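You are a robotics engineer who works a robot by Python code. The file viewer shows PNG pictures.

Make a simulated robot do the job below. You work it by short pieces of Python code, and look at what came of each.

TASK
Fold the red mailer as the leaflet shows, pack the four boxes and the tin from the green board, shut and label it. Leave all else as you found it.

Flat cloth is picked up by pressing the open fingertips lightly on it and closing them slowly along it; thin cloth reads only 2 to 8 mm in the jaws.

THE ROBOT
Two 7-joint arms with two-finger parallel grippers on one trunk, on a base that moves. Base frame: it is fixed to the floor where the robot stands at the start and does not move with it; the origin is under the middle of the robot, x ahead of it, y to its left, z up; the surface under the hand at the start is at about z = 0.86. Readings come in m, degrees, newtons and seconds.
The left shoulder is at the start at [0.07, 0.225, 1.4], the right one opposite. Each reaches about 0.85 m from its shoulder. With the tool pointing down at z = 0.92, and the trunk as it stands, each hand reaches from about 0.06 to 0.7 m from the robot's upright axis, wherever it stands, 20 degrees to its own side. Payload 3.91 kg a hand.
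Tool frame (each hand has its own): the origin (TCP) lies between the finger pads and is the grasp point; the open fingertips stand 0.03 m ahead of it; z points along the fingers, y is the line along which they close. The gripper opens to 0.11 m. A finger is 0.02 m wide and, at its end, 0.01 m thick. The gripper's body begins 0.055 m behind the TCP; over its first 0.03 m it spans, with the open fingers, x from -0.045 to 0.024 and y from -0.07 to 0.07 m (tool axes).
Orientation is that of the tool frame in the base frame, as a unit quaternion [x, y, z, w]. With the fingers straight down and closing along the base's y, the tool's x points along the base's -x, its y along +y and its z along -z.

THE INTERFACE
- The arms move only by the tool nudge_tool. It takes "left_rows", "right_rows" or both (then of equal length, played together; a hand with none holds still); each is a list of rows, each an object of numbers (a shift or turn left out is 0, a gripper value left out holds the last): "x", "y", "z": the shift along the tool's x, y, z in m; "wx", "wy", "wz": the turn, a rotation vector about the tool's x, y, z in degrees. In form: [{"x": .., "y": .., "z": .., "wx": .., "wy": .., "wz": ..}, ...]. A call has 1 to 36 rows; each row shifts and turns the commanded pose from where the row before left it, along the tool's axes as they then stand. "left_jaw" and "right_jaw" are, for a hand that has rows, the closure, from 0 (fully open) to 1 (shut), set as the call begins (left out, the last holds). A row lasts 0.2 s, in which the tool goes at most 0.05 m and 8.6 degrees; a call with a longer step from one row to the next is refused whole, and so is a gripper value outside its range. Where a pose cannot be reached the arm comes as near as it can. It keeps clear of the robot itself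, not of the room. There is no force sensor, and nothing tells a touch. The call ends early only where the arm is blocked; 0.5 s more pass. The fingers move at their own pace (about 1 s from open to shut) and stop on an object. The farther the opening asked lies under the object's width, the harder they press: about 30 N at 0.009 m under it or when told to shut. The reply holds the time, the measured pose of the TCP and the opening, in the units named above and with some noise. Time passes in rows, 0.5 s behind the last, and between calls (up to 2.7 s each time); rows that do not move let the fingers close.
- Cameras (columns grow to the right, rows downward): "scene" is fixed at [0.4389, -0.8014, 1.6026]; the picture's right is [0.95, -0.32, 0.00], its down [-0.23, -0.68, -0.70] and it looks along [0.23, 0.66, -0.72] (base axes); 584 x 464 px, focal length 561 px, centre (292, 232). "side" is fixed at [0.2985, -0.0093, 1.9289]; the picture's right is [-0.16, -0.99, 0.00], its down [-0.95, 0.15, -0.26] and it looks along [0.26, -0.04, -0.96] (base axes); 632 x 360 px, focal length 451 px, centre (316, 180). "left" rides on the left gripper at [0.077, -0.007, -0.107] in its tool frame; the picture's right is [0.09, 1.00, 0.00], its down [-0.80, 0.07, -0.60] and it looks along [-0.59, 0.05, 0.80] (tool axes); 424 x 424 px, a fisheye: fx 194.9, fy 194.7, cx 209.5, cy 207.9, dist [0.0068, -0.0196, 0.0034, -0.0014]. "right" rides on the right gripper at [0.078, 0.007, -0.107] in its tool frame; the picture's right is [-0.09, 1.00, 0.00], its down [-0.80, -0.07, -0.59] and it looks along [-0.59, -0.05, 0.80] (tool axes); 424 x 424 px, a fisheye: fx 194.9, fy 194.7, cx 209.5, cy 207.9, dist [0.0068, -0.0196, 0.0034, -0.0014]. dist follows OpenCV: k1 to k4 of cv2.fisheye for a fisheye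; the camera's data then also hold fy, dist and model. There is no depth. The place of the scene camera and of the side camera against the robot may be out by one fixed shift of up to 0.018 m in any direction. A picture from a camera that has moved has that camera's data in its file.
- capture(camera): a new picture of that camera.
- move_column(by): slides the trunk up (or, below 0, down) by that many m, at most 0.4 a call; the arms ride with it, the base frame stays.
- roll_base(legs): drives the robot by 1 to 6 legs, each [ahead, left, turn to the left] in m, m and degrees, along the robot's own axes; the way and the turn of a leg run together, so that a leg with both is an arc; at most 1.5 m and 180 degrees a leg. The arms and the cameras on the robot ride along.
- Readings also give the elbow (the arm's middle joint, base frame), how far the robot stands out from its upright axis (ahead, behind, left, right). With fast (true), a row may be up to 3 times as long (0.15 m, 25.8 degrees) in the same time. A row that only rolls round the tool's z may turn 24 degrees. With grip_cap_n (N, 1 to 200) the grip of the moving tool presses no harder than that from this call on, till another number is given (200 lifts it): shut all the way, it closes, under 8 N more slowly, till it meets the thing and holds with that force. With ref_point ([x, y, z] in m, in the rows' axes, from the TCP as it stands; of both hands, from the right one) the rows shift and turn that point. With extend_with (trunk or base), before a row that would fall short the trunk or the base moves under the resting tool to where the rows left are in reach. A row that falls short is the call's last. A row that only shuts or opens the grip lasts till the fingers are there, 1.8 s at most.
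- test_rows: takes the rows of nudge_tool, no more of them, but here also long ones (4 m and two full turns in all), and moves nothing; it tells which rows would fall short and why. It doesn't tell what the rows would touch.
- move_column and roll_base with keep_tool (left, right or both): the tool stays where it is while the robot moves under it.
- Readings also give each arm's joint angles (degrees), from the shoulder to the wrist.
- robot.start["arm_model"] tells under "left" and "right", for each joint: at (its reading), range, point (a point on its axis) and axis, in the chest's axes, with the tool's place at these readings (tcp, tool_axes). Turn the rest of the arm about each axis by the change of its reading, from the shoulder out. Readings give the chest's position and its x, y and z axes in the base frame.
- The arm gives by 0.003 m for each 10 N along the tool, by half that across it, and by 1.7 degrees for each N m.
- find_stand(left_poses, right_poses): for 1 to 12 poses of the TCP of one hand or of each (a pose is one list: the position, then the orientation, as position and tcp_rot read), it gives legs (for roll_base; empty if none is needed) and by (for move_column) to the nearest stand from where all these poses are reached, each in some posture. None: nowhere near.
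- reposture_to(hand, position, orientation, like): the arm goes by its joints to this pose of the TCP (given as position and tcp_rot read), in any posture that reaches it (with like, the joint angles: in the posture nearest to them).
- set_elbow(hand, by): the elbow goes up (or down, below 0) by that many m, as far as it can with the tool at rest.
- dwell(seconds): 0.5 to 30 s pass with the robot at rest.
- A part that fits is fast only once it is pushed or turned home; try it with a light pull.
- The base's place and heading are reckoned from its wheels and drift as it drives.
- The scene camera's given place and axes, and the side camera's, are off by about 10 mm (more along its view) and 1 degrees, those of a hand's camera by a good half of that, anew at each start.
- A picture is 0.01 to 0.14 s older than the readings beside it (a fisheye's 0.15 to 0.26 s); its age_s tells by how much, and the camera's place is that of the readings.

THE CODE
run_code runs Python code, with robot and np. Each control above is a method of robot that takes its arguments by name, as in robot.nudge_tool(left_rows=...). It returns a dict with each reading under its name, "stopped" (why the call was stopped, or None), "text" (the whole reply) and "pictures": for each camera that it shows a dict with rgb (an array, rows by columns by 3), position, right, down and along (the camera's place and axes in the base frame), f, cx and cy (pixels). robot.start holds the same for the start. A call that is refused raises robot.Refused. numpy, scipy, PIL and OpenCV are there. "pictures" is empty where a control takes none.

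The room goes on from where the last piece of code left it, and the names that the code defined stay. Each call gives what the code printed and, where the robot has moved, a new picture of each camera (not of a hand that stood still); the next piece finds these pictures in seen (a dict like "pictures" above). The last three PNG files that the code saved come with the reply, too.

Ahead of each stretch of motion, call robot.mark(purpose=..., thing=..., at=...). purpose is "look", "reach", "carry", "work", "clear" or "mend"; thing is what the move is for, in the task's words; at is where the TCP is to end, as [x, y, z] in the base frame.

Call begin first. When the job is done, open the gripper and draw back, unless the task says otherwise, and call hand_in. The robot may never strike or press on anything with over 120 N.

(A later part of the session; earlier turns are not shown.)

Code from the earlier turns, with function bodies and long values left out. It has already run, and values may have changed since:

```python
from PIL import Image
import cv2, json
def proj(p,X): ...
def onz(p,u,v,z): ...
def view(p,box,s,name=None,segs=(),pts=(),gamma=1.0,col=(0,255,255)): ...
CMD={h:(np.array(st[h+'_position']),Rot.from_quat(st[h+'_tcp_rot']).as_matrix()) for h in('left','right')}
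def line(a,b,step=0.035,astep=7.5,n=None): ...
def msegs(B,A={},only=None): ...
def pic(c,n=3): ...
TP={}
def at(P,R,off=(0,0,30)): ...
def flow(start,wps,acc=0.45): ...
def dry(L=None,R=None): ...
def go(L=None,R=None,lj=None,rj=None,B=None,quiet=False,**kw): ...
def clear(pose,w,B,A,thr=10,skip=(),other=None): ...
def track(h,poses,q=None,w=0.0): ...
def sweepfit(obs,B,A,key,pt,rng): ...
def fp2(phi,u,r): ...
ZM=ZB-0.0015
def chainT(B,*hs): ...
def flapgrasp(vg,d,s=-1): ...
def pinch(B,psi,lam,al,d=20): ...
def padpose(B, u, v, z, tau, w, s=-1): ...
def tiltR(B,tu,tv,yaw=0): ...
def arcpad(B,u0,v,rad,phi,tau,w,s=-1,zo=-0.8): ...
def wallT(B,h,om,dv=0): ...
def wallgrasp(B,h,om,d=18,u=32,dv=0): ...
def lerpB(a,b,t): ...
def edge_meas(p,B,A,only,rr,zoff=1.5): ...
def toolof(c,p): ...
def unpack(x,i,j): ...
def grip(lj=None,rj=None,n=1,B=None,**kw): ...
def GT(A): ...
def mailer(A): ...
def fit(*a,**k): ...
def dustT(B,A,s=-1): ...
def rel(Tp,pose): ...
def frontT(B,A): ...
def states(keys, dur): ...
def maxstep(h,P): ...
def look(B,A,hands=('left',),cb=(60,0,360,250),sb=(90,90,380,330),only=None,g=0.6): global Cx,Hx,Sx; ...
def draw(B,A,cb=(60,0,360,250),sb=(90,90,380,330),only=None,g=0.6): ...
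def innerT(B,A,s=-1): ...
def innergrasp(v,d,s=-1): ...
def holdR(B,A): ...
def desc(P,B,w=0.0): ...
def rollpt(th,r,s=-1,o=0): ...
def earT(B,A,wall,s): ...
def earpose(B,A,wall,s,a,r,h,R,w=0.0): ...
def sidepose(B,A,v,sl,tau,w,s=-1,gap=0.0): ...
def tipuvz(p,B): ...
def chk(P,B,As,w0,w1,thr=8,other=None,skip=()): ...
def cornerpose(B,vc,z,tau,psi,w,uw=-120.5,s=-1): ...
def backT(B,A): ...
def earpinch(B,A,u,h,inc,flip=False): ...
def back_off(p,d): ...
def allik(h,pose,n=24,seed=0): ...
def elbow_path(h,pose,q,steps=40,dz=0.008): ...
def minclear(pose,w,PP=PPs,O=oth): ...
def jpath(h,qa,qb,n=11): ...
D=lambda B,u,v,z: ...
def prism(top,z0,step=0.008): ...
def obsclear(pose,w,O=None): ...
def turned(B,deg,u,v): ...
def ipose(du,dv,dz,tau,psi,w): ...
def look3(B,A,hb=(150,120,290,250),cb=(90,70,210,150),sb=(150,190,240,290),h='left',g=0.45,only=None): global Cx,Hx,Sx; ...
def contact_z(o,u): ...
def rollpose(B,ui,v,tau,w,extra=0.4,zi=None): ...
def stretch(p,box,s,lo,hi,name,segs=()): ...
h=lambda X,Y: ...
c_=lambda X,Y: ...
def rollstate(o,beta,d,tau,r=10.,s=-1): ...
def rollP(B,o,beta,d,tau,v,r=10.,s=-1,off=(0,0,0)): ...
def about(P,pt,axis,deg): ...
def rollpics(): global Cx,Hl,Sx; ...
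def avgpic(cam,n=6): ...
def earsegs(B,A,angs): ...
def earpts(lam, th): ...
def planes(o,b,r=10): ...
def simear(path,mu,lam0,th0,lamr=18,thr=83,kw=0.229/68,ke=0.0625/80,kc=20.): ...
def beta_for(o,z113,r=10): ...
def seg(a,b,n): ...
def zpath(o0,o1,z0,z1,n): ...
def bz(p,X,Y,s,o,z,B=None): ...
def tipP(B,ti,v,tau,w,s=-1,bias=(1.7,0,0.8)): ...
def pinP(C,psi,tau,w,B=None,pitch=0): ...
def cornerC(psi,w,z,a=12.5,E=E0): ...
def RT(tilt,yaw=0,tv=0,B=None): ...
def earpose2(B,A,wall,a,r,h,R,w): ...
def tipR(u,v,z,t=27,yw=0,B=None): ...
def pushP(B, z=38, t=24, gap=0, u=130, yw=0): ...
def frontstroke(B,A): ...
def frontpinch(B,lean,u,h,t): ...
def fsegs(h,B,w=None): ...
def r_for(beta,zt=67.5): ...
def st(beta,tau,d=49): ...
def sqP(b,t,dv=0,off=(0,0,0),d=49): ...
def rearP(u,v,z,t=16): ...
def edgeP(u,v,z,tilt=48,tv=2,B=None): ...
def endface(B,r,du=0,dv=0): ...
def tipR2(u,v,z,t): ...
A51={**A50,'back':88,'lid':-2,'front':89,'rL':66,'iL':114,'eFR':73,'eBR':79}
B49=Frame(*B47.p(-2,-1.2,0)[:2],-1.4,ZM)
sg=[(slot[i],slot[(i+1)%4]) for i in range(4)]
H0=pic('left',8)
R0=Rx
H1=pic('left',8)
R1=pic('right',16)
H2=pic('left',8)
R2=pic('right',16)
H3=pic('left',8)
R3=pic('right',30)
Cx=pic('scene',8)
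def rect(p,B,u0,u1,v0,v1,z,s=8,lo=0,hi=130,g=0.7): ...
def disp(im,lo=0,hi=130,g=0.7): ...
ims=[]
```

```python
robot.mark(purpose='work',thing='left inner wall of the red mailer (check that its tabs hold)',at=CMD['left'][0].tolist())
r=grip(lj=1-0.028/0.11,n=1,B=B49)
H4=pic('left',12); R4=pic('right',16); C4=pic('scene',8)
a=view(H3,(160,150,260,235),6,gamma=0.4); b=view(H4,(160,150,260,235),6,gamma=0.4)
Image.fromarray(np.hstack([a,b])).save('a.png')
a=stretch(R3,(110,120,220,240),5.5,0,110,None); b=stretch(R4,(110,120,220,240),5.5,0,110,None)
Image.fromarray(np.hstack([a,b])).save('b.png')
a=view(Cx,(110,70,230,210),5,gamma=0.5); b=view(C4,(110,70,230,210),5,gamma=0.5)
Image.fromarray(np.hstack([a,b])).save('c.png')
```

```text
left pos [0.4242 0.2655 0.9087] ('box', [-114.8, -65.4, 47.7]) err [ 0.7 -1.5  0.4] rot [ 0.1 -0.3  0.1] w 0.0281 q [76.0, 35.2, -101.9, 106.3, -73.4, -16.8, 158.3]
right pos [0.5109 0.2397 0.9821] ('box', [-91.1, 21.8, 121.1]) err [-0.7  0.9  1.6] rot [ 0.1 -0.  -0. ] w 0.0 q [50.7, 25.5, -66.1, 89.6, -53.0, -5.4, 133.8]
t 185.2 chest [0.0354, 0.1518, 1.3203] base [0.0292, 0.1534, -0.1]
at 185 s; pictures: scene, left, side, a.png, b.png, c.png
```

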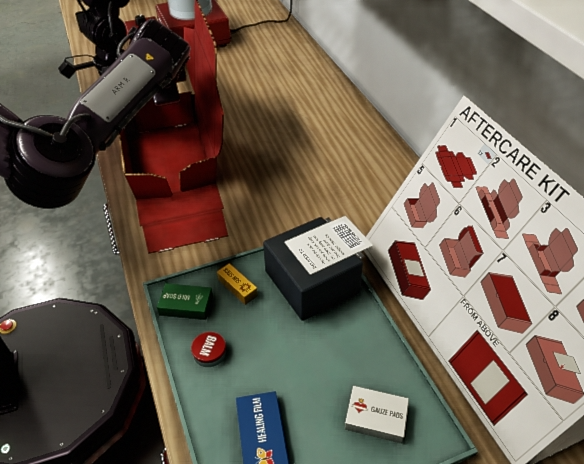

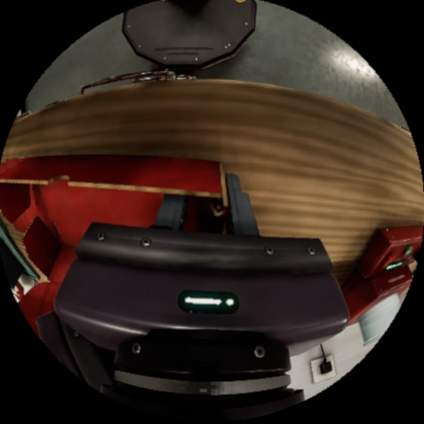

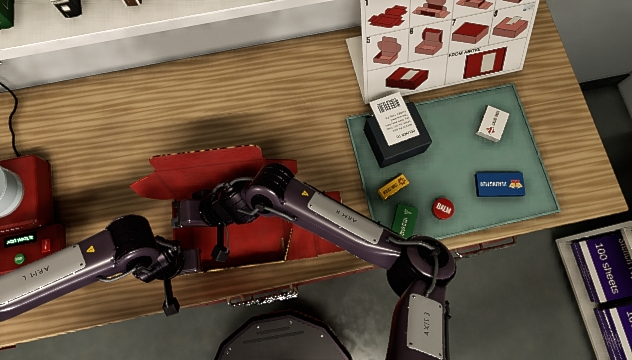

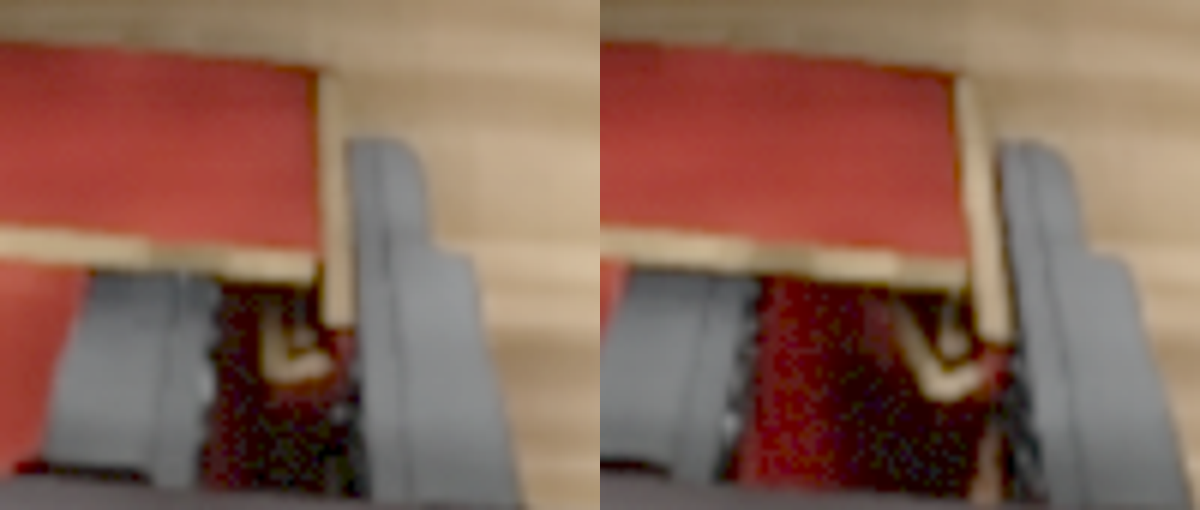

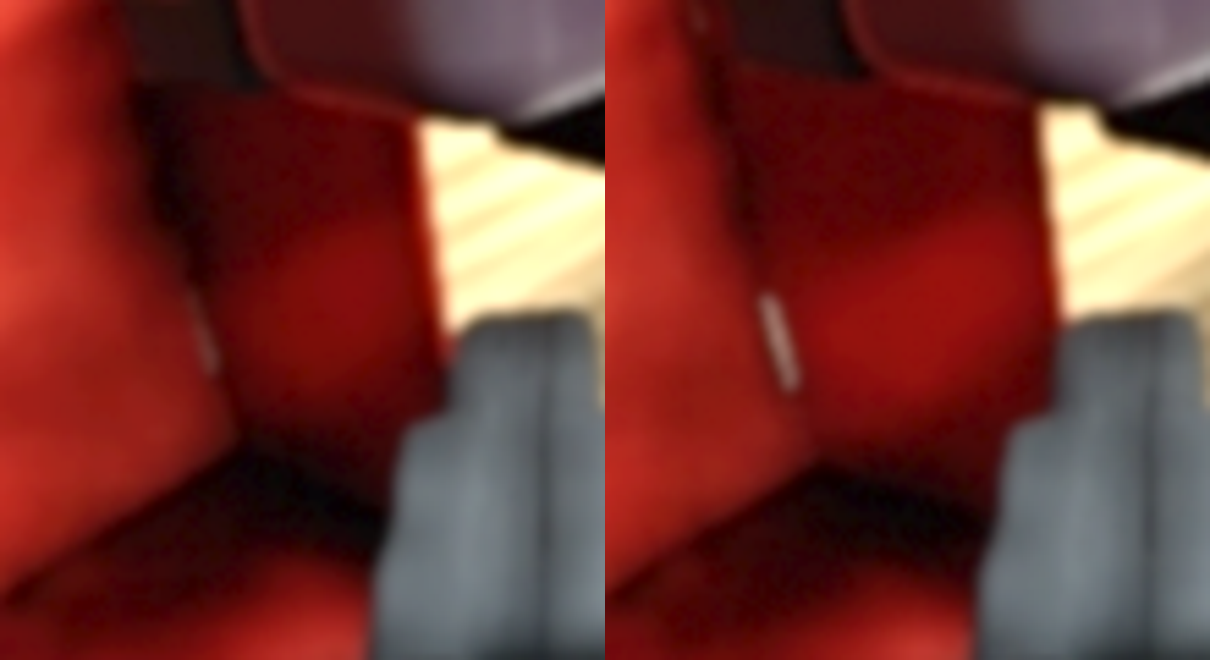

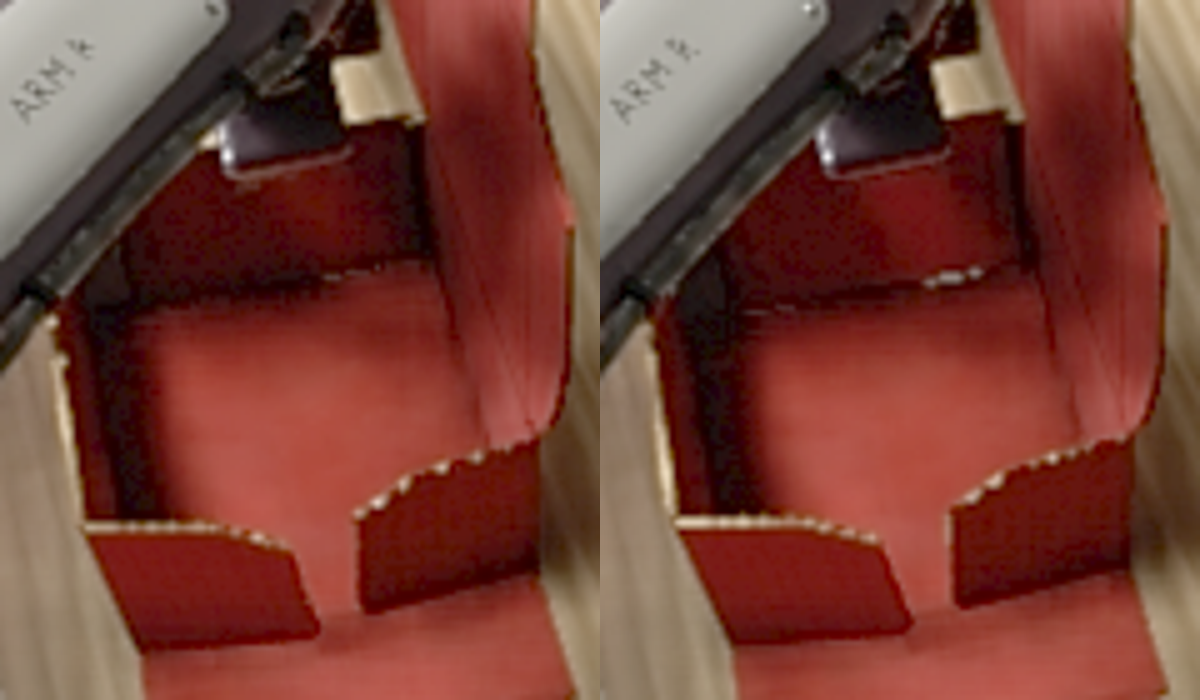

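```python
def flowcmp(pa,pb,box):
    a=cv2.cvtColor(pa['rgb'],cv2.COLOR_RGB2GRAY).astype(np.float32); b=cv2.cvtColor(pb['rgb'],cv2.COLOR_RGB2GRAY).astype(np.float32)
    a=np.sqrt(cv2.GaussianBlur(a,(0,0),0.8)+2); b=np.sqrt(cv2.GaussianBlur(b,(0,0),0.8)+2)
    x0,y0,x1,y1=box; T=a[y0:y1,x0:x1]; W=np.array([[1,0,x0],[0,1,y0]],np.float32)
    cc,W=cv2.findTransformECC(T,b,W,cv2.MOTION_TRANSLATION,(3,100,1e-5),None,1)
    return np.round([W[0,2]-x0,W[1,2]-y0],2),round(cc,3)
def pred(pa,pb,uv,z):
    X=onz(pa,*uv,ZM+z/1000); return np.round(proj(pb,X)-uv,2)
for nm,box,z in [('left gripper',(135,60,175,130),110),('front wall top',(40,55,130,100),67),('table/blender',(262,170,300,215),0),('socket',(322,170,350,200),None),('table grain',(200,165,260,220),0),('floor corner',(100,185,165,235),1.5),('back foot',(20,265,60,310),1.5)]:
    c=np.array([(box[0]+box[2])/2,(box[1]+box[3])/2])
    try: print(nm,flowcmp(R1,R2,box),pred(R1,R2,c,z) if z is not None else '', '| R0->R1',flowcmp(R0,R1,box)[0])
    except Exception as e: print(nm,'fail')
print()
for nm,box,z in [('table edge',(130,65,200,95),0),('box foot',(120,150,215,172),0),('blender',(375,225,410,290),40),('grain',(240,110,330,220),0)]:
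    c=np.array([(box[0]+box[2])/2,(box[1]+box[3])/2])
    try: print(nm,flowcmp(H1,H2,box),pred(H1,H2,c,z))
    except Exception as e: print(nm,'fail')
Image.fromarray(np.hstack([view(R1,(20,40,240,300),3,gamma=0.5),view(R2,(20,40,240,300),3,gamma=0.5)])).save('a.png')
stretch(R4,(110,110,200,220),11,0,110,'b.png',sg)
view(H4,(160,160,260,240),12,'c.png',gamma=0.4)
```

```text
left gripper (array([-5.13, -1.59], dtype=float32), 0.963) [-0.83  2.53] | R0->R1 [ 2.79 -0.81]
front wall top (array([ 2.47, -3.32], dtype=float32), 0.995) [-2.84  1.68] | R0->R1 [ 0.36 -0.62]
table/blender (array([-0.05,  0.17], dtype=float32), 1.0) [0.29 0.74] | R0->R1 [-0.68  0.15]
socket (array([-0.07,  0.01], dtype=float32), 0.998)  | R0->R1 [-0.9   0.07]
table grain (array([-0.06, -0.1 ], dtype=float32), 0.998) [0.36 1.46] | R0->R1 [-0.12 -0.13]
floor corner (array([-3.91,  2.72], dtype=float32), 0.987) [-0.32  2.77] | R0->R1 [-0.37  0.97]
back foot (array([0.39, 1.1 ], dtype=float32), 0.986) [-0.36  3.64] | R0->R1 [0.43 1.5 ]

table edge (array([0.56, 0.6 ], dtype=float32), 0.81) [0.81 0.63]
box foot (array([2.11, 1.39], dtype=float32), 0.964) [0.99 1.75]
blender (array([-0.08,  0.48], dtype=float32), 0.974) [1.07 0.91]
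grain (array([1.59, 1.25], dtype=float32), 0.995) [2.1  1.66]
at 185 s; pictures: a.png, b.png, c.png
```

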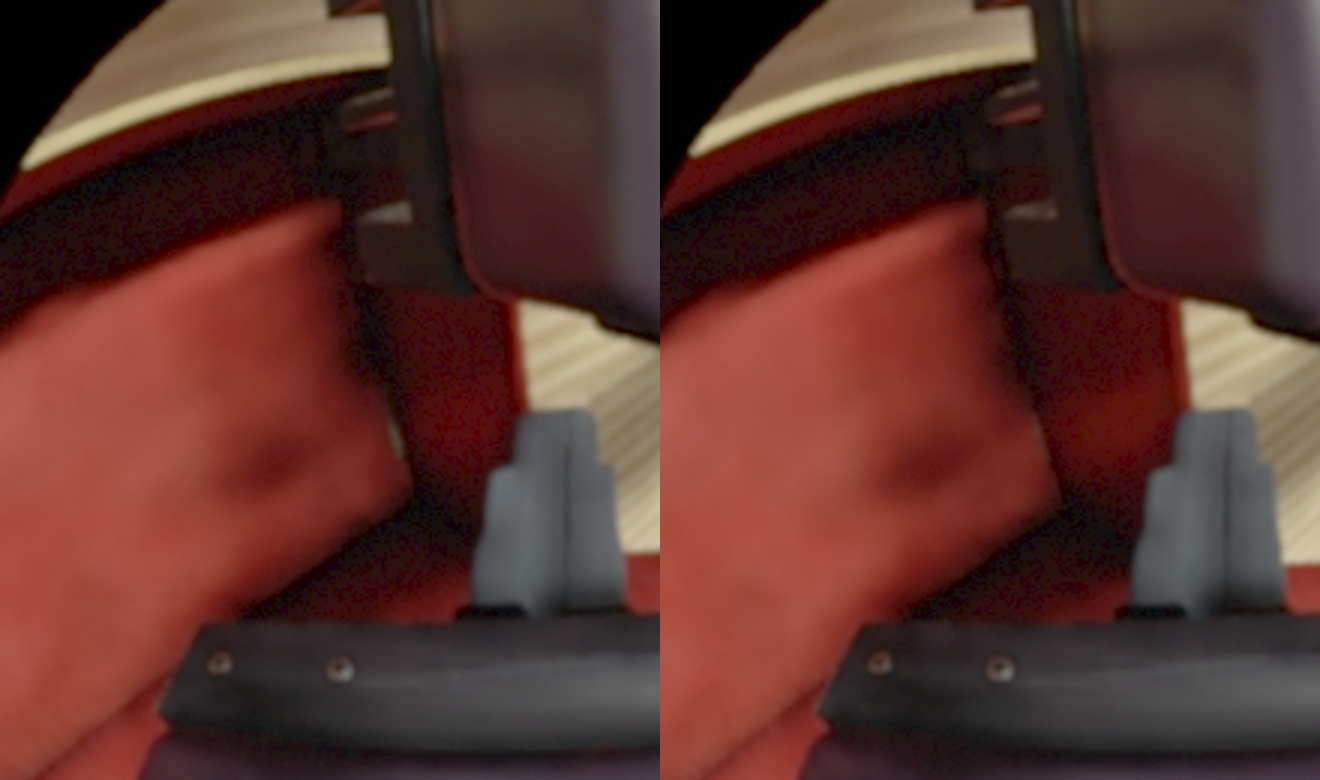

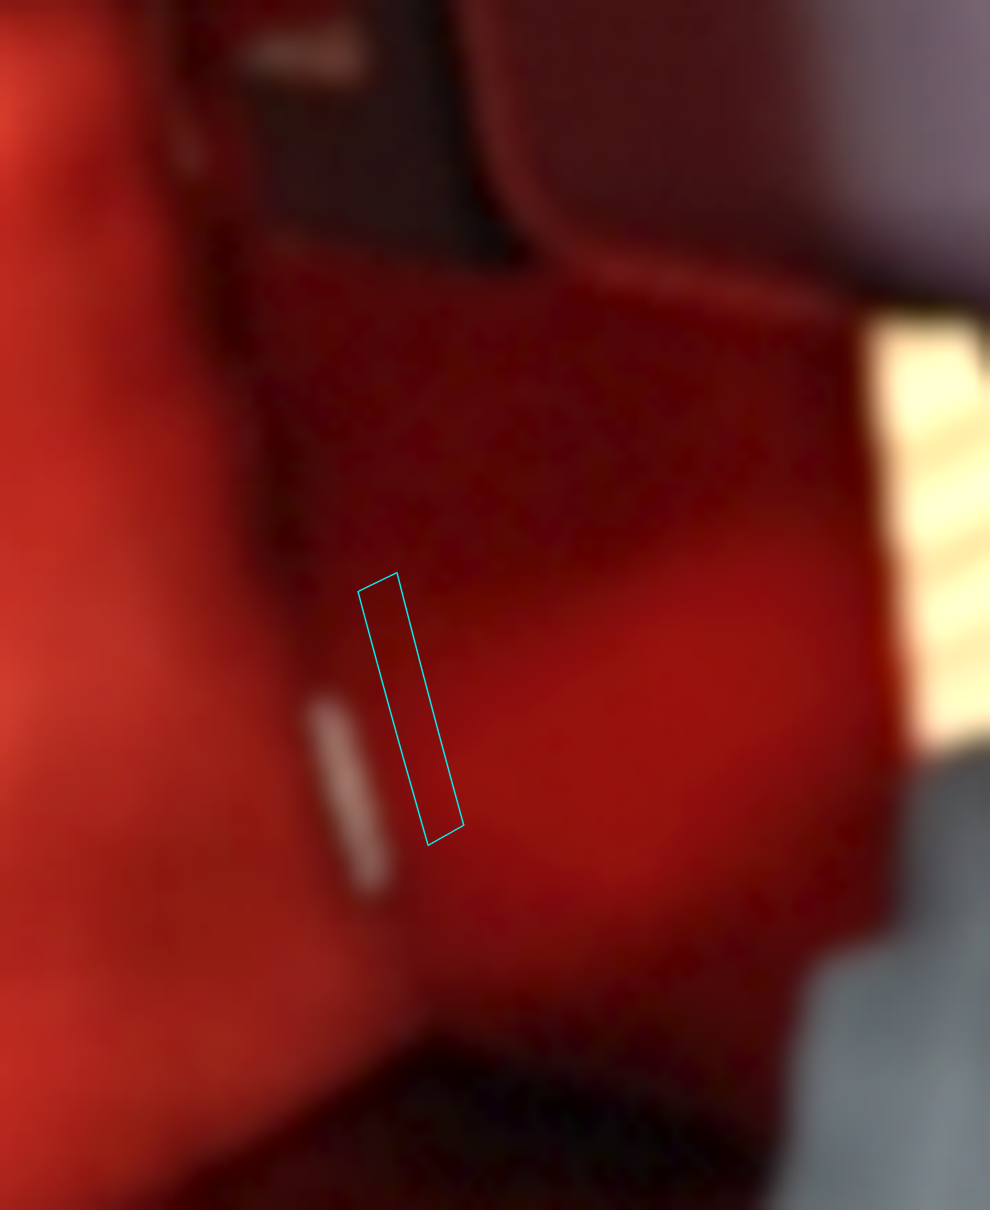

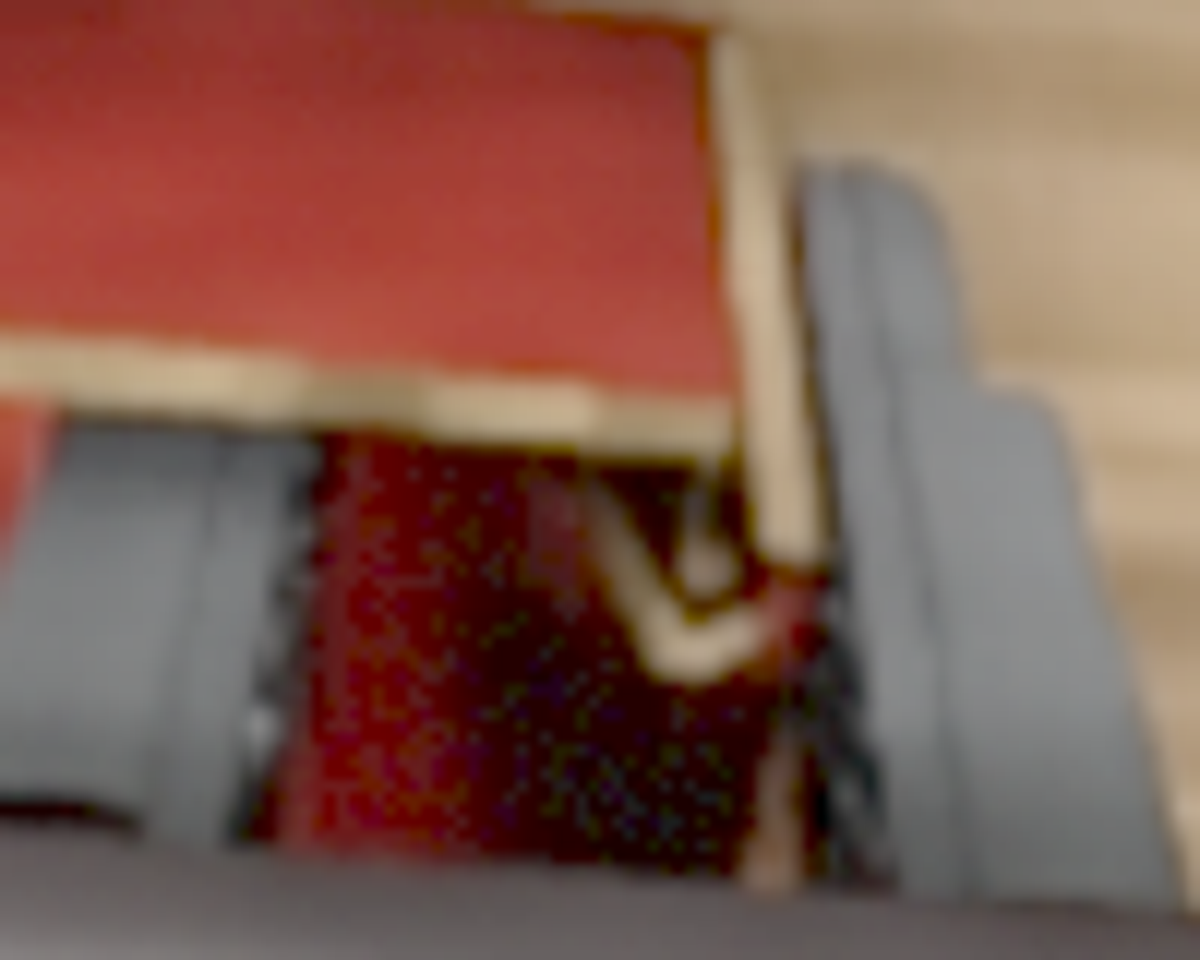

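```python
Sx=pic('side',4);Cx=pic('scene',6)
A52={**A51,'front':84,'back':85,'oL':86,'rL':50,'iL':106}
B52,A52=fit([Sx,Cx],B49,A52,free=('back','front','lid','eFR','eBR'))[:2]
print(B52.o,B52.ang,{k:round(float(v),1) for k,v in A52.items()})
view(Sx,(120,120,370,300),5,'a.png',msegs(B52,A52),gamma=0.6); view(Cx,(90,0,270,270),4.5,'b.png',msegs(B52,A52),gamma=0.6)
Asq={**A52,'oL':90,'rL':64,'iL':116}
def ridgeP(u,v,z,t,B,tv=0): return at(B.p(u,v,z),RT(t,0,tv,B=B))
for t in(20,25,30,35):
    for v in(15,22):
        P=ridgeP(-112,v,72,t,B52)
        print(t,v,clear(P,0,B52,Asq,10,other=(CMD['left'],0.009)))
        tr=track('right',line(CMD['right'],P)); print('   ',np.round(tr[-1][0]).tolist(),round(max(x[1] for x in tr),1))
```

```text
fit [485.1  155.41  -2.08] {'back': np.float64(83.2), 'front': np.float64(84.7), 'lid': np.float64(-0.7), 'eFR': np.float64(70.0), 'eBR': np.float64(76.2)} n [219, 220] med 0.51
[0.48510361 0.15541163 0.861     ] -2.083766081807978 {'back': 83.2, 'dL': 14.0, 'dR': -0.3, 'eBL': 90.0, 'eBR': 76.2, 'eFL': 90.0, 'front': 84.7, 'h': 0.0, 'iL': 106.0, 'lid': -0.7, 'oL': 86.0, 'pitch': 0.0, 'rL': 50.0, 'sl': 23.0, 'tau': 45.0, 'tuck': 3.9, 'v': -22.0, 'eFR': 70.0}
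20 15 {'tip/eBL': 7.3, 'tip/oL': 5.3, 'tip/rL': 0.7, 'tip/iL': 0.7, 'body/oth_body6': -6.9, 'fing/oth_box7': 18.2, 'carr/oth_box7': 17.2, 'body/oth_box7': -10.6, 'box/oth_box7': 18.6, 'carr/oth_wrist8': 23.1, 'body/oth_wrist8': -19.5, 'box/oth_wrist8': 10.3, 'wrist/oth_wrist8': 4.8, 'body/oth_wrist29': -7.7, 'box/oth_wrist29': 0.4, 'wrist/oth_wrist29': -13.9, 'wrist2/oth_wrist29': -21.9, 'brk/oth_wrist29': 22.0}
    [77.0, 8.0, -94.0, 77.0, -63.0, -4.0, 69.0] 0.0
20 22 {'tip/eBL': 5.3, 'tip/oL': 5.3, 'tip/rL': 0.7, 'tip/iL': 0.7, 'body/oth_body6': -0.8, 'carr/oth_box7': 24.2, 'body/oth_box7': -10.5, 'box/oth_box7': 21.3, 'body/oth_wrist8': -16.9, 'box/oth_wrist8': 17.3, 'wrist/oth_wrist8': 5.7, 'body/oth_wrist29': -7.7, 'box/oth_wrist29': 7.4, 'wrist/oth_wrist29': -6.9, 'wrist2/oth_wrist29': -14.9}
    [77.0, 7.0, -94.0, 75.0, -63.0, -3.0, 68.0] 0.0
25 15 {'tip/eBL': 7.3, 'tip/oL': 5.7, 'tip/rL': 0.7, 'tip/iL': 0.7, 'body/oth_body6': -6.8, 'fing/oth_box7': 18.2, 'carr/oth_box7': 17.2, 'body/oth_box7': -10.1, 'box/oth_box7': 17.0, 'carr/oth_wrist8': 23.1, 'body/oth_wrist8': -22.3, 'box/oth_wrist8': 10.3, 'wrist/oth_wrist8': 5.3, 'body/oth_wrist29': -4.0, 'box/oth_wrist29': 0.2, 'wrist/oth_wrist29': -13.9, 'wrist2/oth_wrist29': -9.4}
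    [75.0, 12.0, -92.0, 80.0, -59.0, -4.0, 66.0] 0.0
25 22 {'body/lid': 9.6, 'tip/eBL': 5.3, 'tip/oL': 5.7, 'tip/rL': 0.7, 'tip/iL': 0.7, 'body/oth_body6': -0.8, 'carr/oth_box7': 24.2, 'body/oth_box7': -10.1, 'box/oth_box7': 19.9, 'body/oth_wrist8': -16.9, 'box/oth_wrist8': 17.3, 'wrist/oth_wrist8': 6.2, 'body/oth_wrist29': -4.0, 'box/oth_wrist29': 7.2, 'wrist/oth_wrist29': -6.9, 'wrist2/oth_wrist29': -9.4}
    [75.0, 11.0, -93.0, 79.0, -59.0, -3.0, 65.0] 0.0
30 15 {'tip/eBL': 7.2, 'tip/oL': 6.0, 'tip/rL': 0.6, 'tip/iL': 0.6, 'body/oth_body6': -8.0, 'fing/oth_box7': 18.2, 'carr/oth_box7': 17.2, 'body/oth_box7': -6.0, 'box/oth_box7': 14.9, 'carr/oth_wrist8': 23.1, 'body/oth_wrist8': -14.6, 'box/oth_wrist8': 10.1, 'wrist/oth_wrist8': 6.9, 'body/oth_wrist29': -4.9, 'box/oth_wrist29': 0.2, 'wrist/oth_wrist29': -9.3, 'wrist2/oth_wrist29': -4.2}
    [72.0, 16.0, -91.0, 83.0, -54.0, -3.0, 64.0] 0.0
30 22 {'body/lid': 8.8, 'tip/eBL': 5.3, 'tip/oL': 6.0, 'tip/rL': 0.6, 'tip/iL': 0.6, 'body/oth_body6': -1.0, 'carr/oth_box7': 24.2, 'body/oth_box7': -6.0, 'box/oth_box7': 18.2, 'body/oth_wrist8': -14.6, 'box/oth_wrist8': 17.1, 'wrist/oth_wrist8': 7.5, 'body/oth_wrist29': -4.9, 'box/oth_wrist29': 7.2, 'wrist/oth_wrist29': -6.9, 'wrist2/oth_wrist29': -4.2}
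    [73.0, 15.0, -91.0, 81.0, -54.0, -2.0, 63.0] 0.0
35 15 {'tip/eBL': 7.1, 'tip/oL': 6.3, 'tip/rL': 0.6, 'tip/iL': 0.6, 'body/oth_body6': -8.0, 'fing/oth_box7': 18.2, 'carr/oth_box7': 17.5, 'body/oth_box7': 2.1, 'box/oth_box7': 16.7, 'carr/oth_wrist8': 23.1, 'body/oth_wrist8': -9.2, 'box/oth_wrist8': 10.1, 'wrist/oth_wrist8': 9.4, 'body/oth_wrist29': 4.1, 'box/oth_wrist29': 0.1, 'wrist/oth_wrist29': 4.5, 'wrist2/oth_wrist29': 10.8}
    [70.0, 19.0, -90.0, 85.0, -50.0, -2.0, 61.0] 0.0
35 22 {'body/lid': 7.9, 'tip/eBL': 5.3, 'tip/oL': 6.3, 'tip/rL': 0.6, 'tip/iL': 0.6, 'body/oth_body6': -1.0, 'carr/oth_box7': 24.4, 'body/oth_box7': 2.1, 'box/oth_box7': 19.6, 'body/oth_wrist8': -9.2, 'box/oth_wrist8': 17.1, 'wrist/oth_wrist8': 9.9, 'body/oth_wrist29': 4.2, 'box/oth_wrist29': 7.1, 'wrist/oth_wrist29': 4.5, 'wrist2/oth_wrist29': 10.8}
    [70.0, 19.0, -90.0, 83.0, -50.0, -1.0, 60.0] 0.0
at 185 s; pictures: a.png, b.png
```

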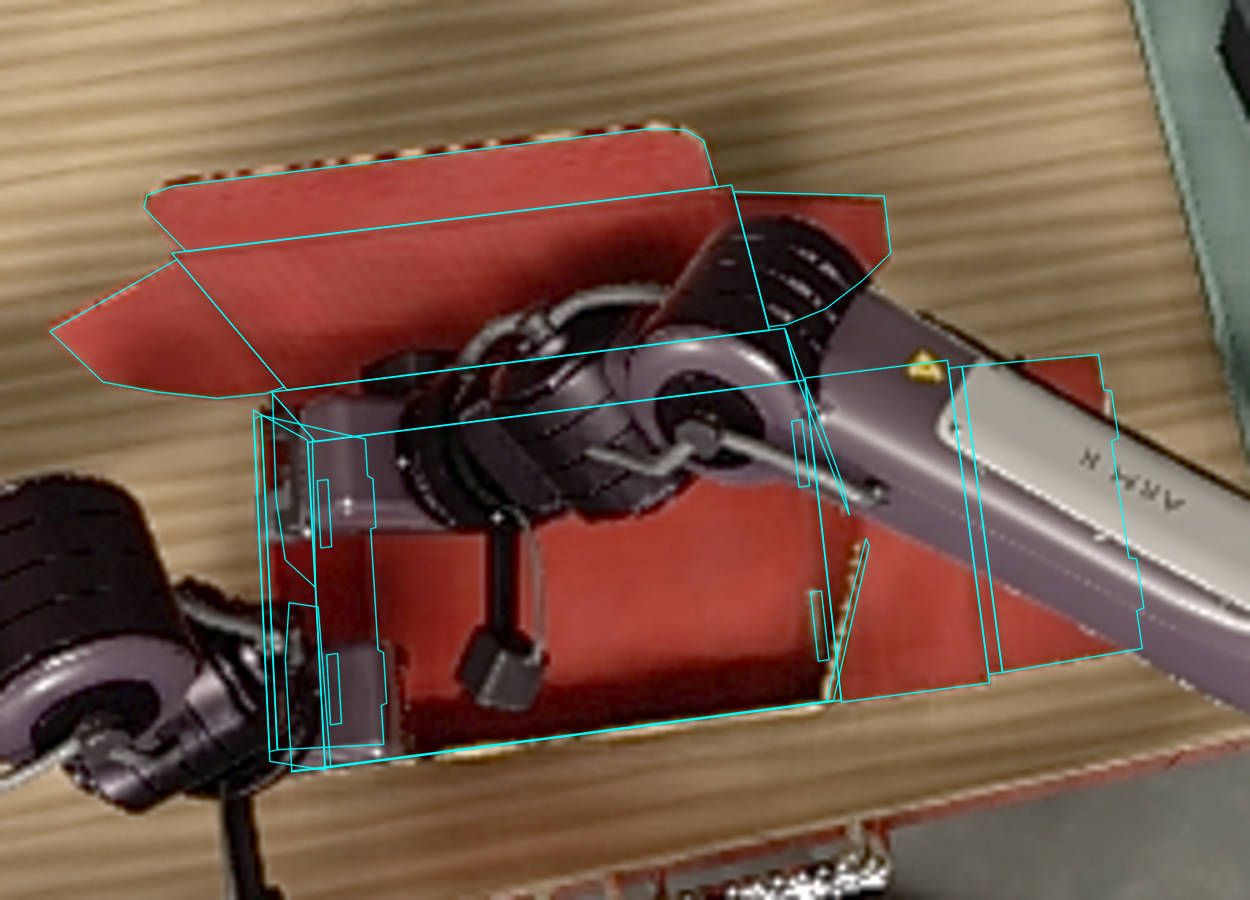

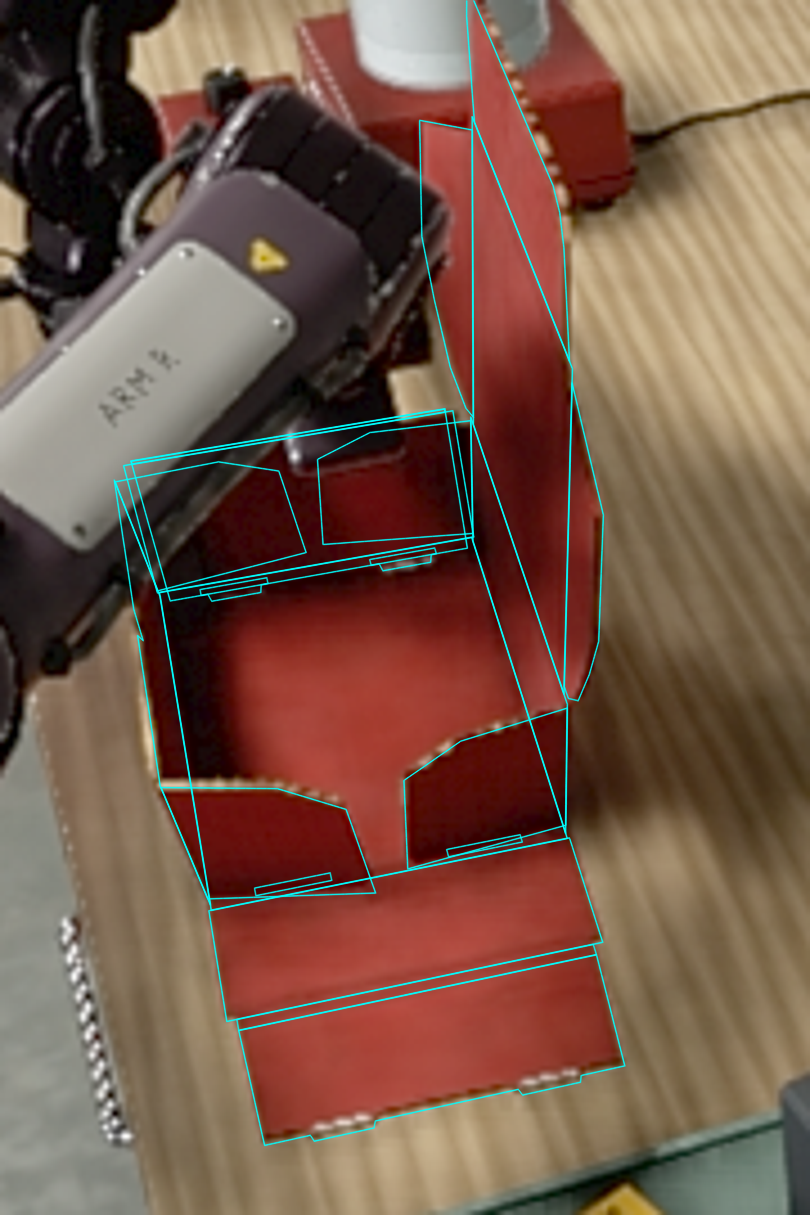

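```python
def ridgeP(u,v,z,t,rho,B,tv=0): return at(B.p(u,v,z),tiltR(B,-t,tv,rho))
Asq={**A52,'oL':90,'rL':64,'iL':116,'back':86}
for t in(22,26,30):
  for rho in(0,12,24):
    for v in(30,38):
        P=ridgeP(-112,v,72,t,rho,B49)
        c=clear(P,0,B49,Asq,10,other=(CMD['left'],0.009)); c={k:x for k,x in c.items() if not k.startswith('tip') and x<12}
        tr=track('right',line(CMD['right'],P)); print(t,rho,v,c,np.round(tr[-1][0]).tolist(),round(max(x[1] for x in tr),1))
```

```text
22 0 30 {'cam/oth_wrist8': -2.6, 'brk/oth_wrist8': 7.3, 'wrist/oth_wrist29': 4.1, 'wrist2/oth_wrist29': -5.7, 'cam/oth_wrist29': -7.7, 'brk/oth_wrist29': 0.1} [65.0, 8.0, -75.0, 72.0, -72.0, -16.0, 145.0] 0.0
22 0 38 {'box/lid': 4.5, 'wrist2/lid': 5.5, 'box/tuck': 9.2, 'wrist2/tuck': 5.0, 'cam/oth_wrist8': -2.6, 'brk/oth_wrist8': 7.3, 'wrist2/oth_wrist29': 2.3, 'cam/oth_wrist29': -7.7, 'brk/oth_wrist29': 0.1} [65.0, 7.0, -75.0, 70.0, -72.0, -15.0, 144.0] 0.0
22 12 30 {'box/lid': 8.4, 'wrist2/lid': 7.3, 'wrist2/tuck': 3.9, 'cam/oth_wrist8': 5.7, 'brk/oth_wrist8': 10.9, 'body/oth_wrist29': 8.7, 'wrist/oth_wrist29': 0.4, 'wrist2/oth_wrist29': -6.2, 'cam/oth_wrist29': -2.2, 'brk/oth_wrist29': 4.3} [66.0, 8.0, -77.0, 72.0, -71.0, -14.0, 134.0] 0.0
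22 12 38 {'box/lid': 0.5, 'wrist/lid': 5.0, 'wrist2/lid': 6.2, 'wrist/tuck': 7.2, 'wrist2/tuck': -3.3, 'cam/oth_wrist8': 7.4, 'wrist/oth_wrist29': 6.3, 'wrist2/oth_wrist29': -4.5, 'cam/oth_wrist29': -0.6, 'brk/oth_wrist29': 4.3} [67.0, 8.0, -78.0, 70.0, -71.0, -13.0, 133.0] 0.0
22 24 30 {'body/lid': 9.0, 'box/lid': 5.9, 'wrist/lid': 7.3, 'wrist/tuck': 9.4, 'wrist2/tuck': -1.7, 'body/oth_box7': 5.5, 'body/oth_wrist8': 7.2, 'wrist/oth_wrist8': 8.9, 'body/oth_wrist29': 1.5, 'wrist/oth_wrist29': -5.3, 'wrist2/oth_wrist29': -6.2, 'brk/oth_wrist29': 8.4} [68.0, 9.0, -80.0, 73.0, -70.0, -12.0, 123.0] 0.0
22 24 38 {'body/lid': 1.4, 'box/lid': -1.2, 'wrist/lid': 0.1, 'wrist2/lid': 9.1, 'wrist/tuck': 1.4, 'wrist2/tuck': -7.9, 'body/oth_wrist29': 5.7, 'wrist/oth_wrist29': 2.0, 'wrist2/oth_wrist29': -6.1, 'brk/oth_wrist29': 11.3} [68.0, 8.0, -80.0, 70.0, -69.0, -11.0, 122.0] 0.0
26 0 30 {'cam/oth_wrist8': -1.5, 'brk/oth_wrist8': 10.4, 'wrist/oth_wrist29': 4.3, 'wrist2/oth_wrist29': -4.1, 'cam/oth_wrist29': -5.0, 'brk/oth_wrist29': 4.9} [63.0, 11.0, -74.0, 74.0, -69.0, -14.0, 143.0] 0.0
26 0 38 {'box/lid': 4.2, 'wrist2/lid': 4.6, 'box/tuck': 10.0, 'wrist2/tuck': 5.0, 'cam/oth_wrist8': -1.5, 'brk/oth_wrist8': 10.4, 'wrist2/oth_wrist29': 2.3, 'cam/oth_wrist29': -5.0, 'brk/oth_wrist29': 4.9} [63.0, 10.0, -74.0, 72.0, -69.0, -13.0, 142.0] 0.0
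26 12 30 {'box/lid': 8.0, 'wrist2/lid': 4.0, 'wrist2/tuck': 3.8, 'body/oth_wrist29': 7.9, 'wrist/oth_wrist29': -1.9, 'wrist2/oth_wrist29': -3.9, 'cam/oth_wrist29': 6.9, 'brk/oth_wrist29': 9.2} [64.0, 11.0, -76.0, 75.0, -68.0, -12.0, 132.0] 0.0
26 12 38 {'box/lid': 0.3, 'wrist/lid': 4.3, 'wrist2/lid': -0.6, 'wrist/tuck': 7.2, 'wrist2/tuck': -3.4, 'wrist/oth_wrist29': 5.9, 'wrist2/oth_wrist29': -2.3, 'cam/oth_wrist29': 8.6, 'brk/oth_wrist29': 10.6} [65.0, 11.0, -76.0, 73.0, -68.0, -12.0, 131.0] 0.0
26 24 30 {'body/lid': 8.5, 'box/lid': 5.5, 'wrist/lid': 7.1, 'wrist2/lid': 3.9, 'wrist/tuck': 9.4, 'wrist2/tuck': -2.0, 'body/oth_box7': 5.9, 'body/oth_wrist8': 7.0, 'wrist/oth_wrist8': 8.5, 'body/oth_wrist29': 2.0, 'wrist/oth_wrist29': -0.9, 'wrist2/oth_wrist29': 2.4} [66.0, 12.0, -79.0, 75.0, -66.0, -11.0, 121.0] 0.0
26 24 38 {'body/lid': 1.3, 'box/lid': -1.4, 'wrist/lid': -0.4, 'wrist2/lid': 2.2, 'wrist/tuck': 1.5, 'wrist2/tuck': -8.1, 'body/oth_box7': 11.2, 'body/oth_wrist29': 9.2, 'wrist/oth_wrist29': 2.4, 'wrist2/oth_wrist29': 5.7} [66.0, 11.0, -79.0, 73.0, -66.0, -10.0, 120.0] 0.0
30 0 30 {'cam/oth_wrist8': 7.2, 'wrist/oth_wrist29': 4.3, 'wrist2/oth_wrist29': 0.4, 'cam/oth_wrist29': 0.3, 'brk/oth_wrist29': 10.1} [61.0, 14.0, -73.0, 77.0, -66.0, -13.0, 141.0] 0.0
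30 0 38 {'box/lid': 3.8, 'wrist2/lid': 3.9, 'wrist2/tuck': 5.0, 'cam/oth_wrist8': 7.2, 'wrist2/oth_wrist29': 2.4, 'cam/oth_wrist29': 0.3, 'brk/oth_wrist29': 10.1} [61.0, 13.0, -73.0, 74.0, -66.0, -12.0, 140.0] 0.0
30 12 30 {'box/lid': 7.7, 'wrist2/lid': 3.1, 'wrist2/tuck': 3.8, 'body/oth_wrist29': 9.0, 'wrist/oth_wrist29': 2.7, 'wrist2/oth_wrist29': 8.5} [62.0, 14.0, -75.0, 77.0, -65.0, -11.0, 130.0] 0.0
30 12 38 {'box/lid': -0.1, 'wrist/lid': 4.0, 'wrist2/lid': -3.8, 'wrist/tuck': 9.3, 'wrist2/tuck': -3.3, 'wrist/oth_wrist29': 5.7, 'wrist2/oth_wrist29': 10.2} [63.0, 13.0, -75.0, 75.0, -65.0, -10.0, 129.0] 0.0
30 24 30 {'body/lid': 8.4, 'box/lid': 5.2, 'wrist/lid': 6.5, 'wrist2/lid': -2.1, 'wrist/tuck': 9.8, 'wrist2/tuck': -2.1, 'body/oth_box7': 5.5, 'body/oth_wrist8': 7.0, 'body/oth_wrist29': -1.5, 'wrist/oth_wrist29': 6.1} [64.0, 14.0, -77.0, 77.0, -63.0, -9.0, 119.0] 0.0
30 24 38 {'body/lid': 1.2, 'box/lid': -1.4, 'wrist/lid': -0.4, 'wrist2/lid': -2.7, 'wrist/tuck': 2.4, 'wrist2/tuck': -8.0, 'body/oth_wrist29': 5.8, 'wrist/oth_wrist29': 6.1} [64.0, 14.0, -78.0, 75.0, -63.0, -8.0, 118.0] 0.0
at 185 s; pictures: none, as the robot has not moved
```

```python
def ridgeP(u,v,z,t=32,rho=10,B=None,tv=0,yo=-3.5):
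    B=B or B49; R=tiltR(B,-t,tv,rho); sy=1 if R[:,1][2]>0 else -1
    return at(B.p(u,v,z),R,(0,sy*yo,30))
hov=ridgeP(-112,28,83)
P=flow(CMD['right'],[(hov,0.09)])
for p in P[::2]+P[-1:]: print({k:x for k,x in clear(p,0,B52,A52,10,other=(CMD['left'],0.028)).items() if x<10})
print(len(P),dry(R=P))
robot.mark(purpose='mend',thing='left inner wall of the red mailer (tabs not yet in their slots)',at=hov[0].round(4).tolist())
r=go(L=[CMD['left']]*len(P),R=P,lj=1.0,B=B49,grip_cap_n=4)
H5=pic('left',8); R5=pic('right',10)
view(H5,(160,160,260,240),12,'a.png',gamma=0.4); stretch(R5,(110,120,260,250),8,0,160,'b.png')
```

```text
{'body/oth_wrist29': 7.8}
{'body/oth_wrist29': 8.5}
{'body/oth_wrist29': 8.2, 'wrist/oth_wrist29': 4.2}
{'body/oth_wrist29': 7.6, 'wrist/oth_wrist29': -2.8}
{'body/oth_wrist29': 7.6, 'wrist/oth_wrist29': -2.8}
7 every row is in reach
left pos [0.426  0.2657 0.908 ] ('box', [-115.1, -63.7, 47.0]) err [ 0.4  0.3 -0.3] rot [-0.1 -0.2 -0. ] w 0.0163 q [75.9, 34.9, -101.8, 105.9, -73.6, -16.5, 158.1]
right pos [0.5187 0.2477 0.9719] ('box', [-99.3, 29.4, 110.9]) err [-0.3  2.   0.6] rot [ 0.3  0.2 -0.2] w 0.0 q [61.7, 16.2, -73.5, 81.1, -64.1, -10.9, 133.0]
t 187.1 chest [0.0374, 0.1523, 1.3207] base [0.0292, 0.1535, -0.1]
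at 187 s; pictures: scene, right, left, side, a.png, b.png
```

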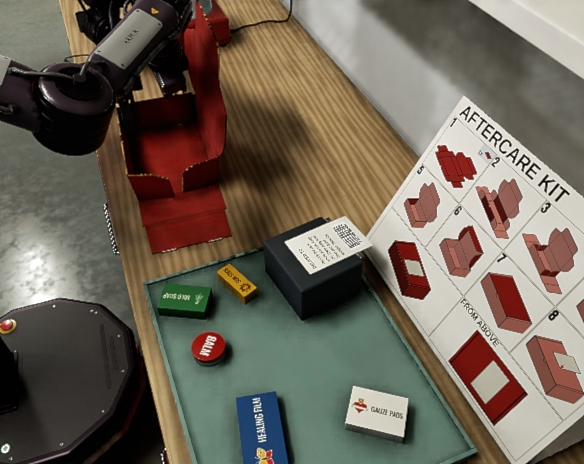

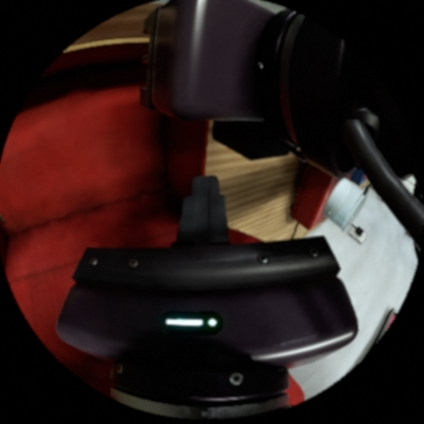

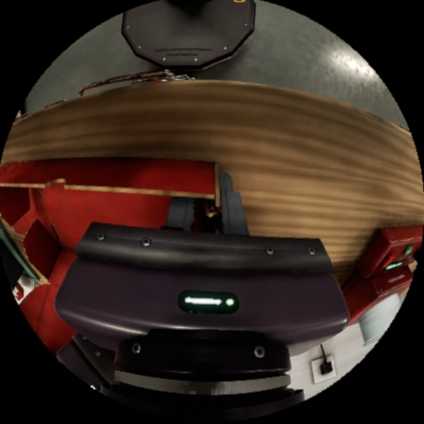

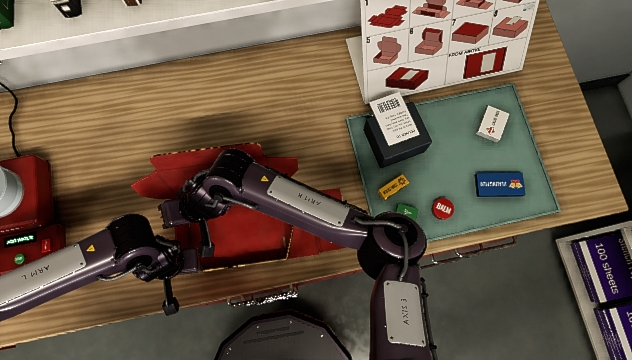

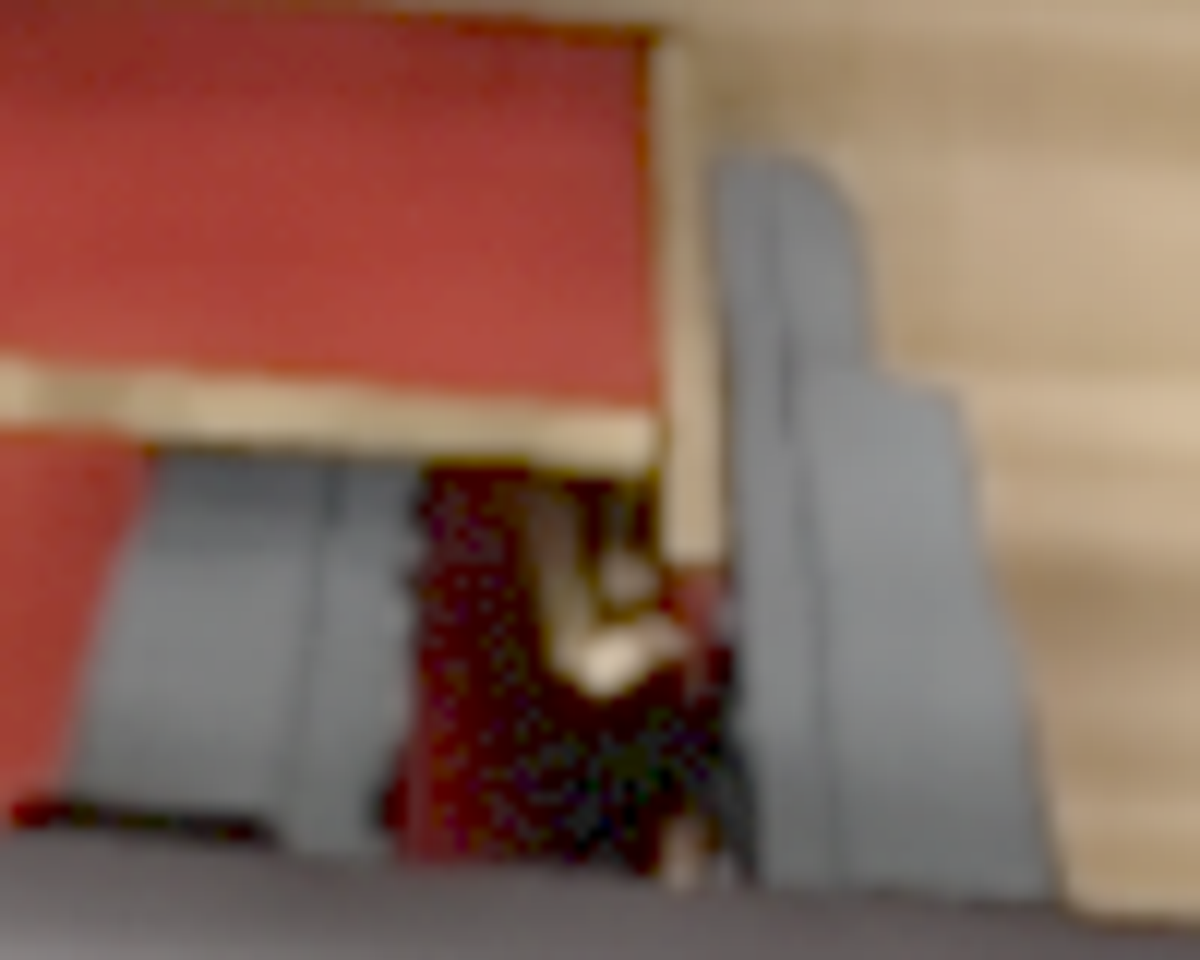

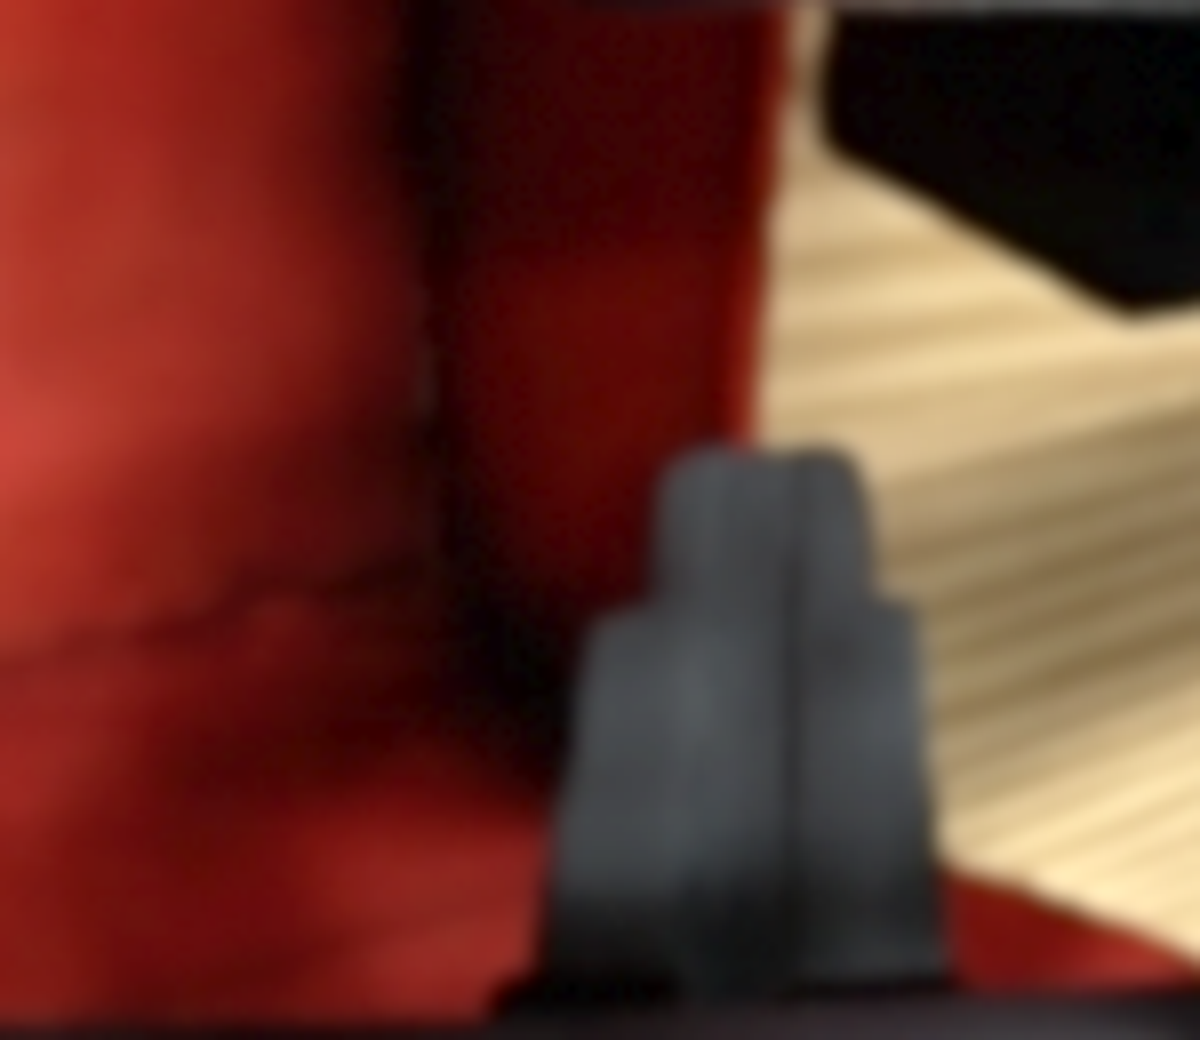

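```python
hov2=ridgeP(-113.5,27,76)
r=go(L=[CMD['left']]*3,R=line(CMD['right'],hov2,n=3),lj=1.0,B=B49,grip_cap_n=8)
H6=pic('left',8); R6=pic('right',12)
view(H6,(160,160,260,240),12,'a.png',gamma=0.4)
rid=[(B49.p(-112.7,-40,72.5),B49.p(-112.7,60,72.5)),(B49.p(-118.6,-40,69.9),B49.p(-118.6,60,69.9))]
p_,R_=TP['right']
fs=[(p_+R_@np.array(a)/1000,p_+R_@np.array(b)/1000) for a,b in [((10,-9,30),(10,9,30)),((10,-9,30),(10,-9,8)),((10,9,30),(10,9,8)),((10,0,30),(10,0,8))]]
Image.fromarray(np.hstack([stretch(R6,(170,130,240,220),9,0,160,None),stretch(R6,(170,130,240,220),9,0,160,None,rid+fs)])).save('b.png')
```

```text
left pos [0.4246 0.2641 0.9086] ('box', [-113.4, -65.1, 47.6]) err [ 2.1 -1.1  0.4] rot [-0.3 -0.1  0.2] w 0.009 q [75.9, 34.8, -101.8, 105.7, -73.7, -16.4, 158.2]
right pos [0.5164 0.2486 0.9652] ('box', [-100.2, 27.1, 104.2]) err [0.3 0.7 1. ] rot [ 0.3  0.3 -0.1] w 0.0 q [61.1, 16.0, -73.9, 80.6, -63.3, -11.3, 132.5]
t 188.9 chest [0.0373, 0.1523, 1.3207] base [0.0292, 0.1534, -0.1]
at 189 s; pictures: scene, right, left, side, a.png, b.png
```

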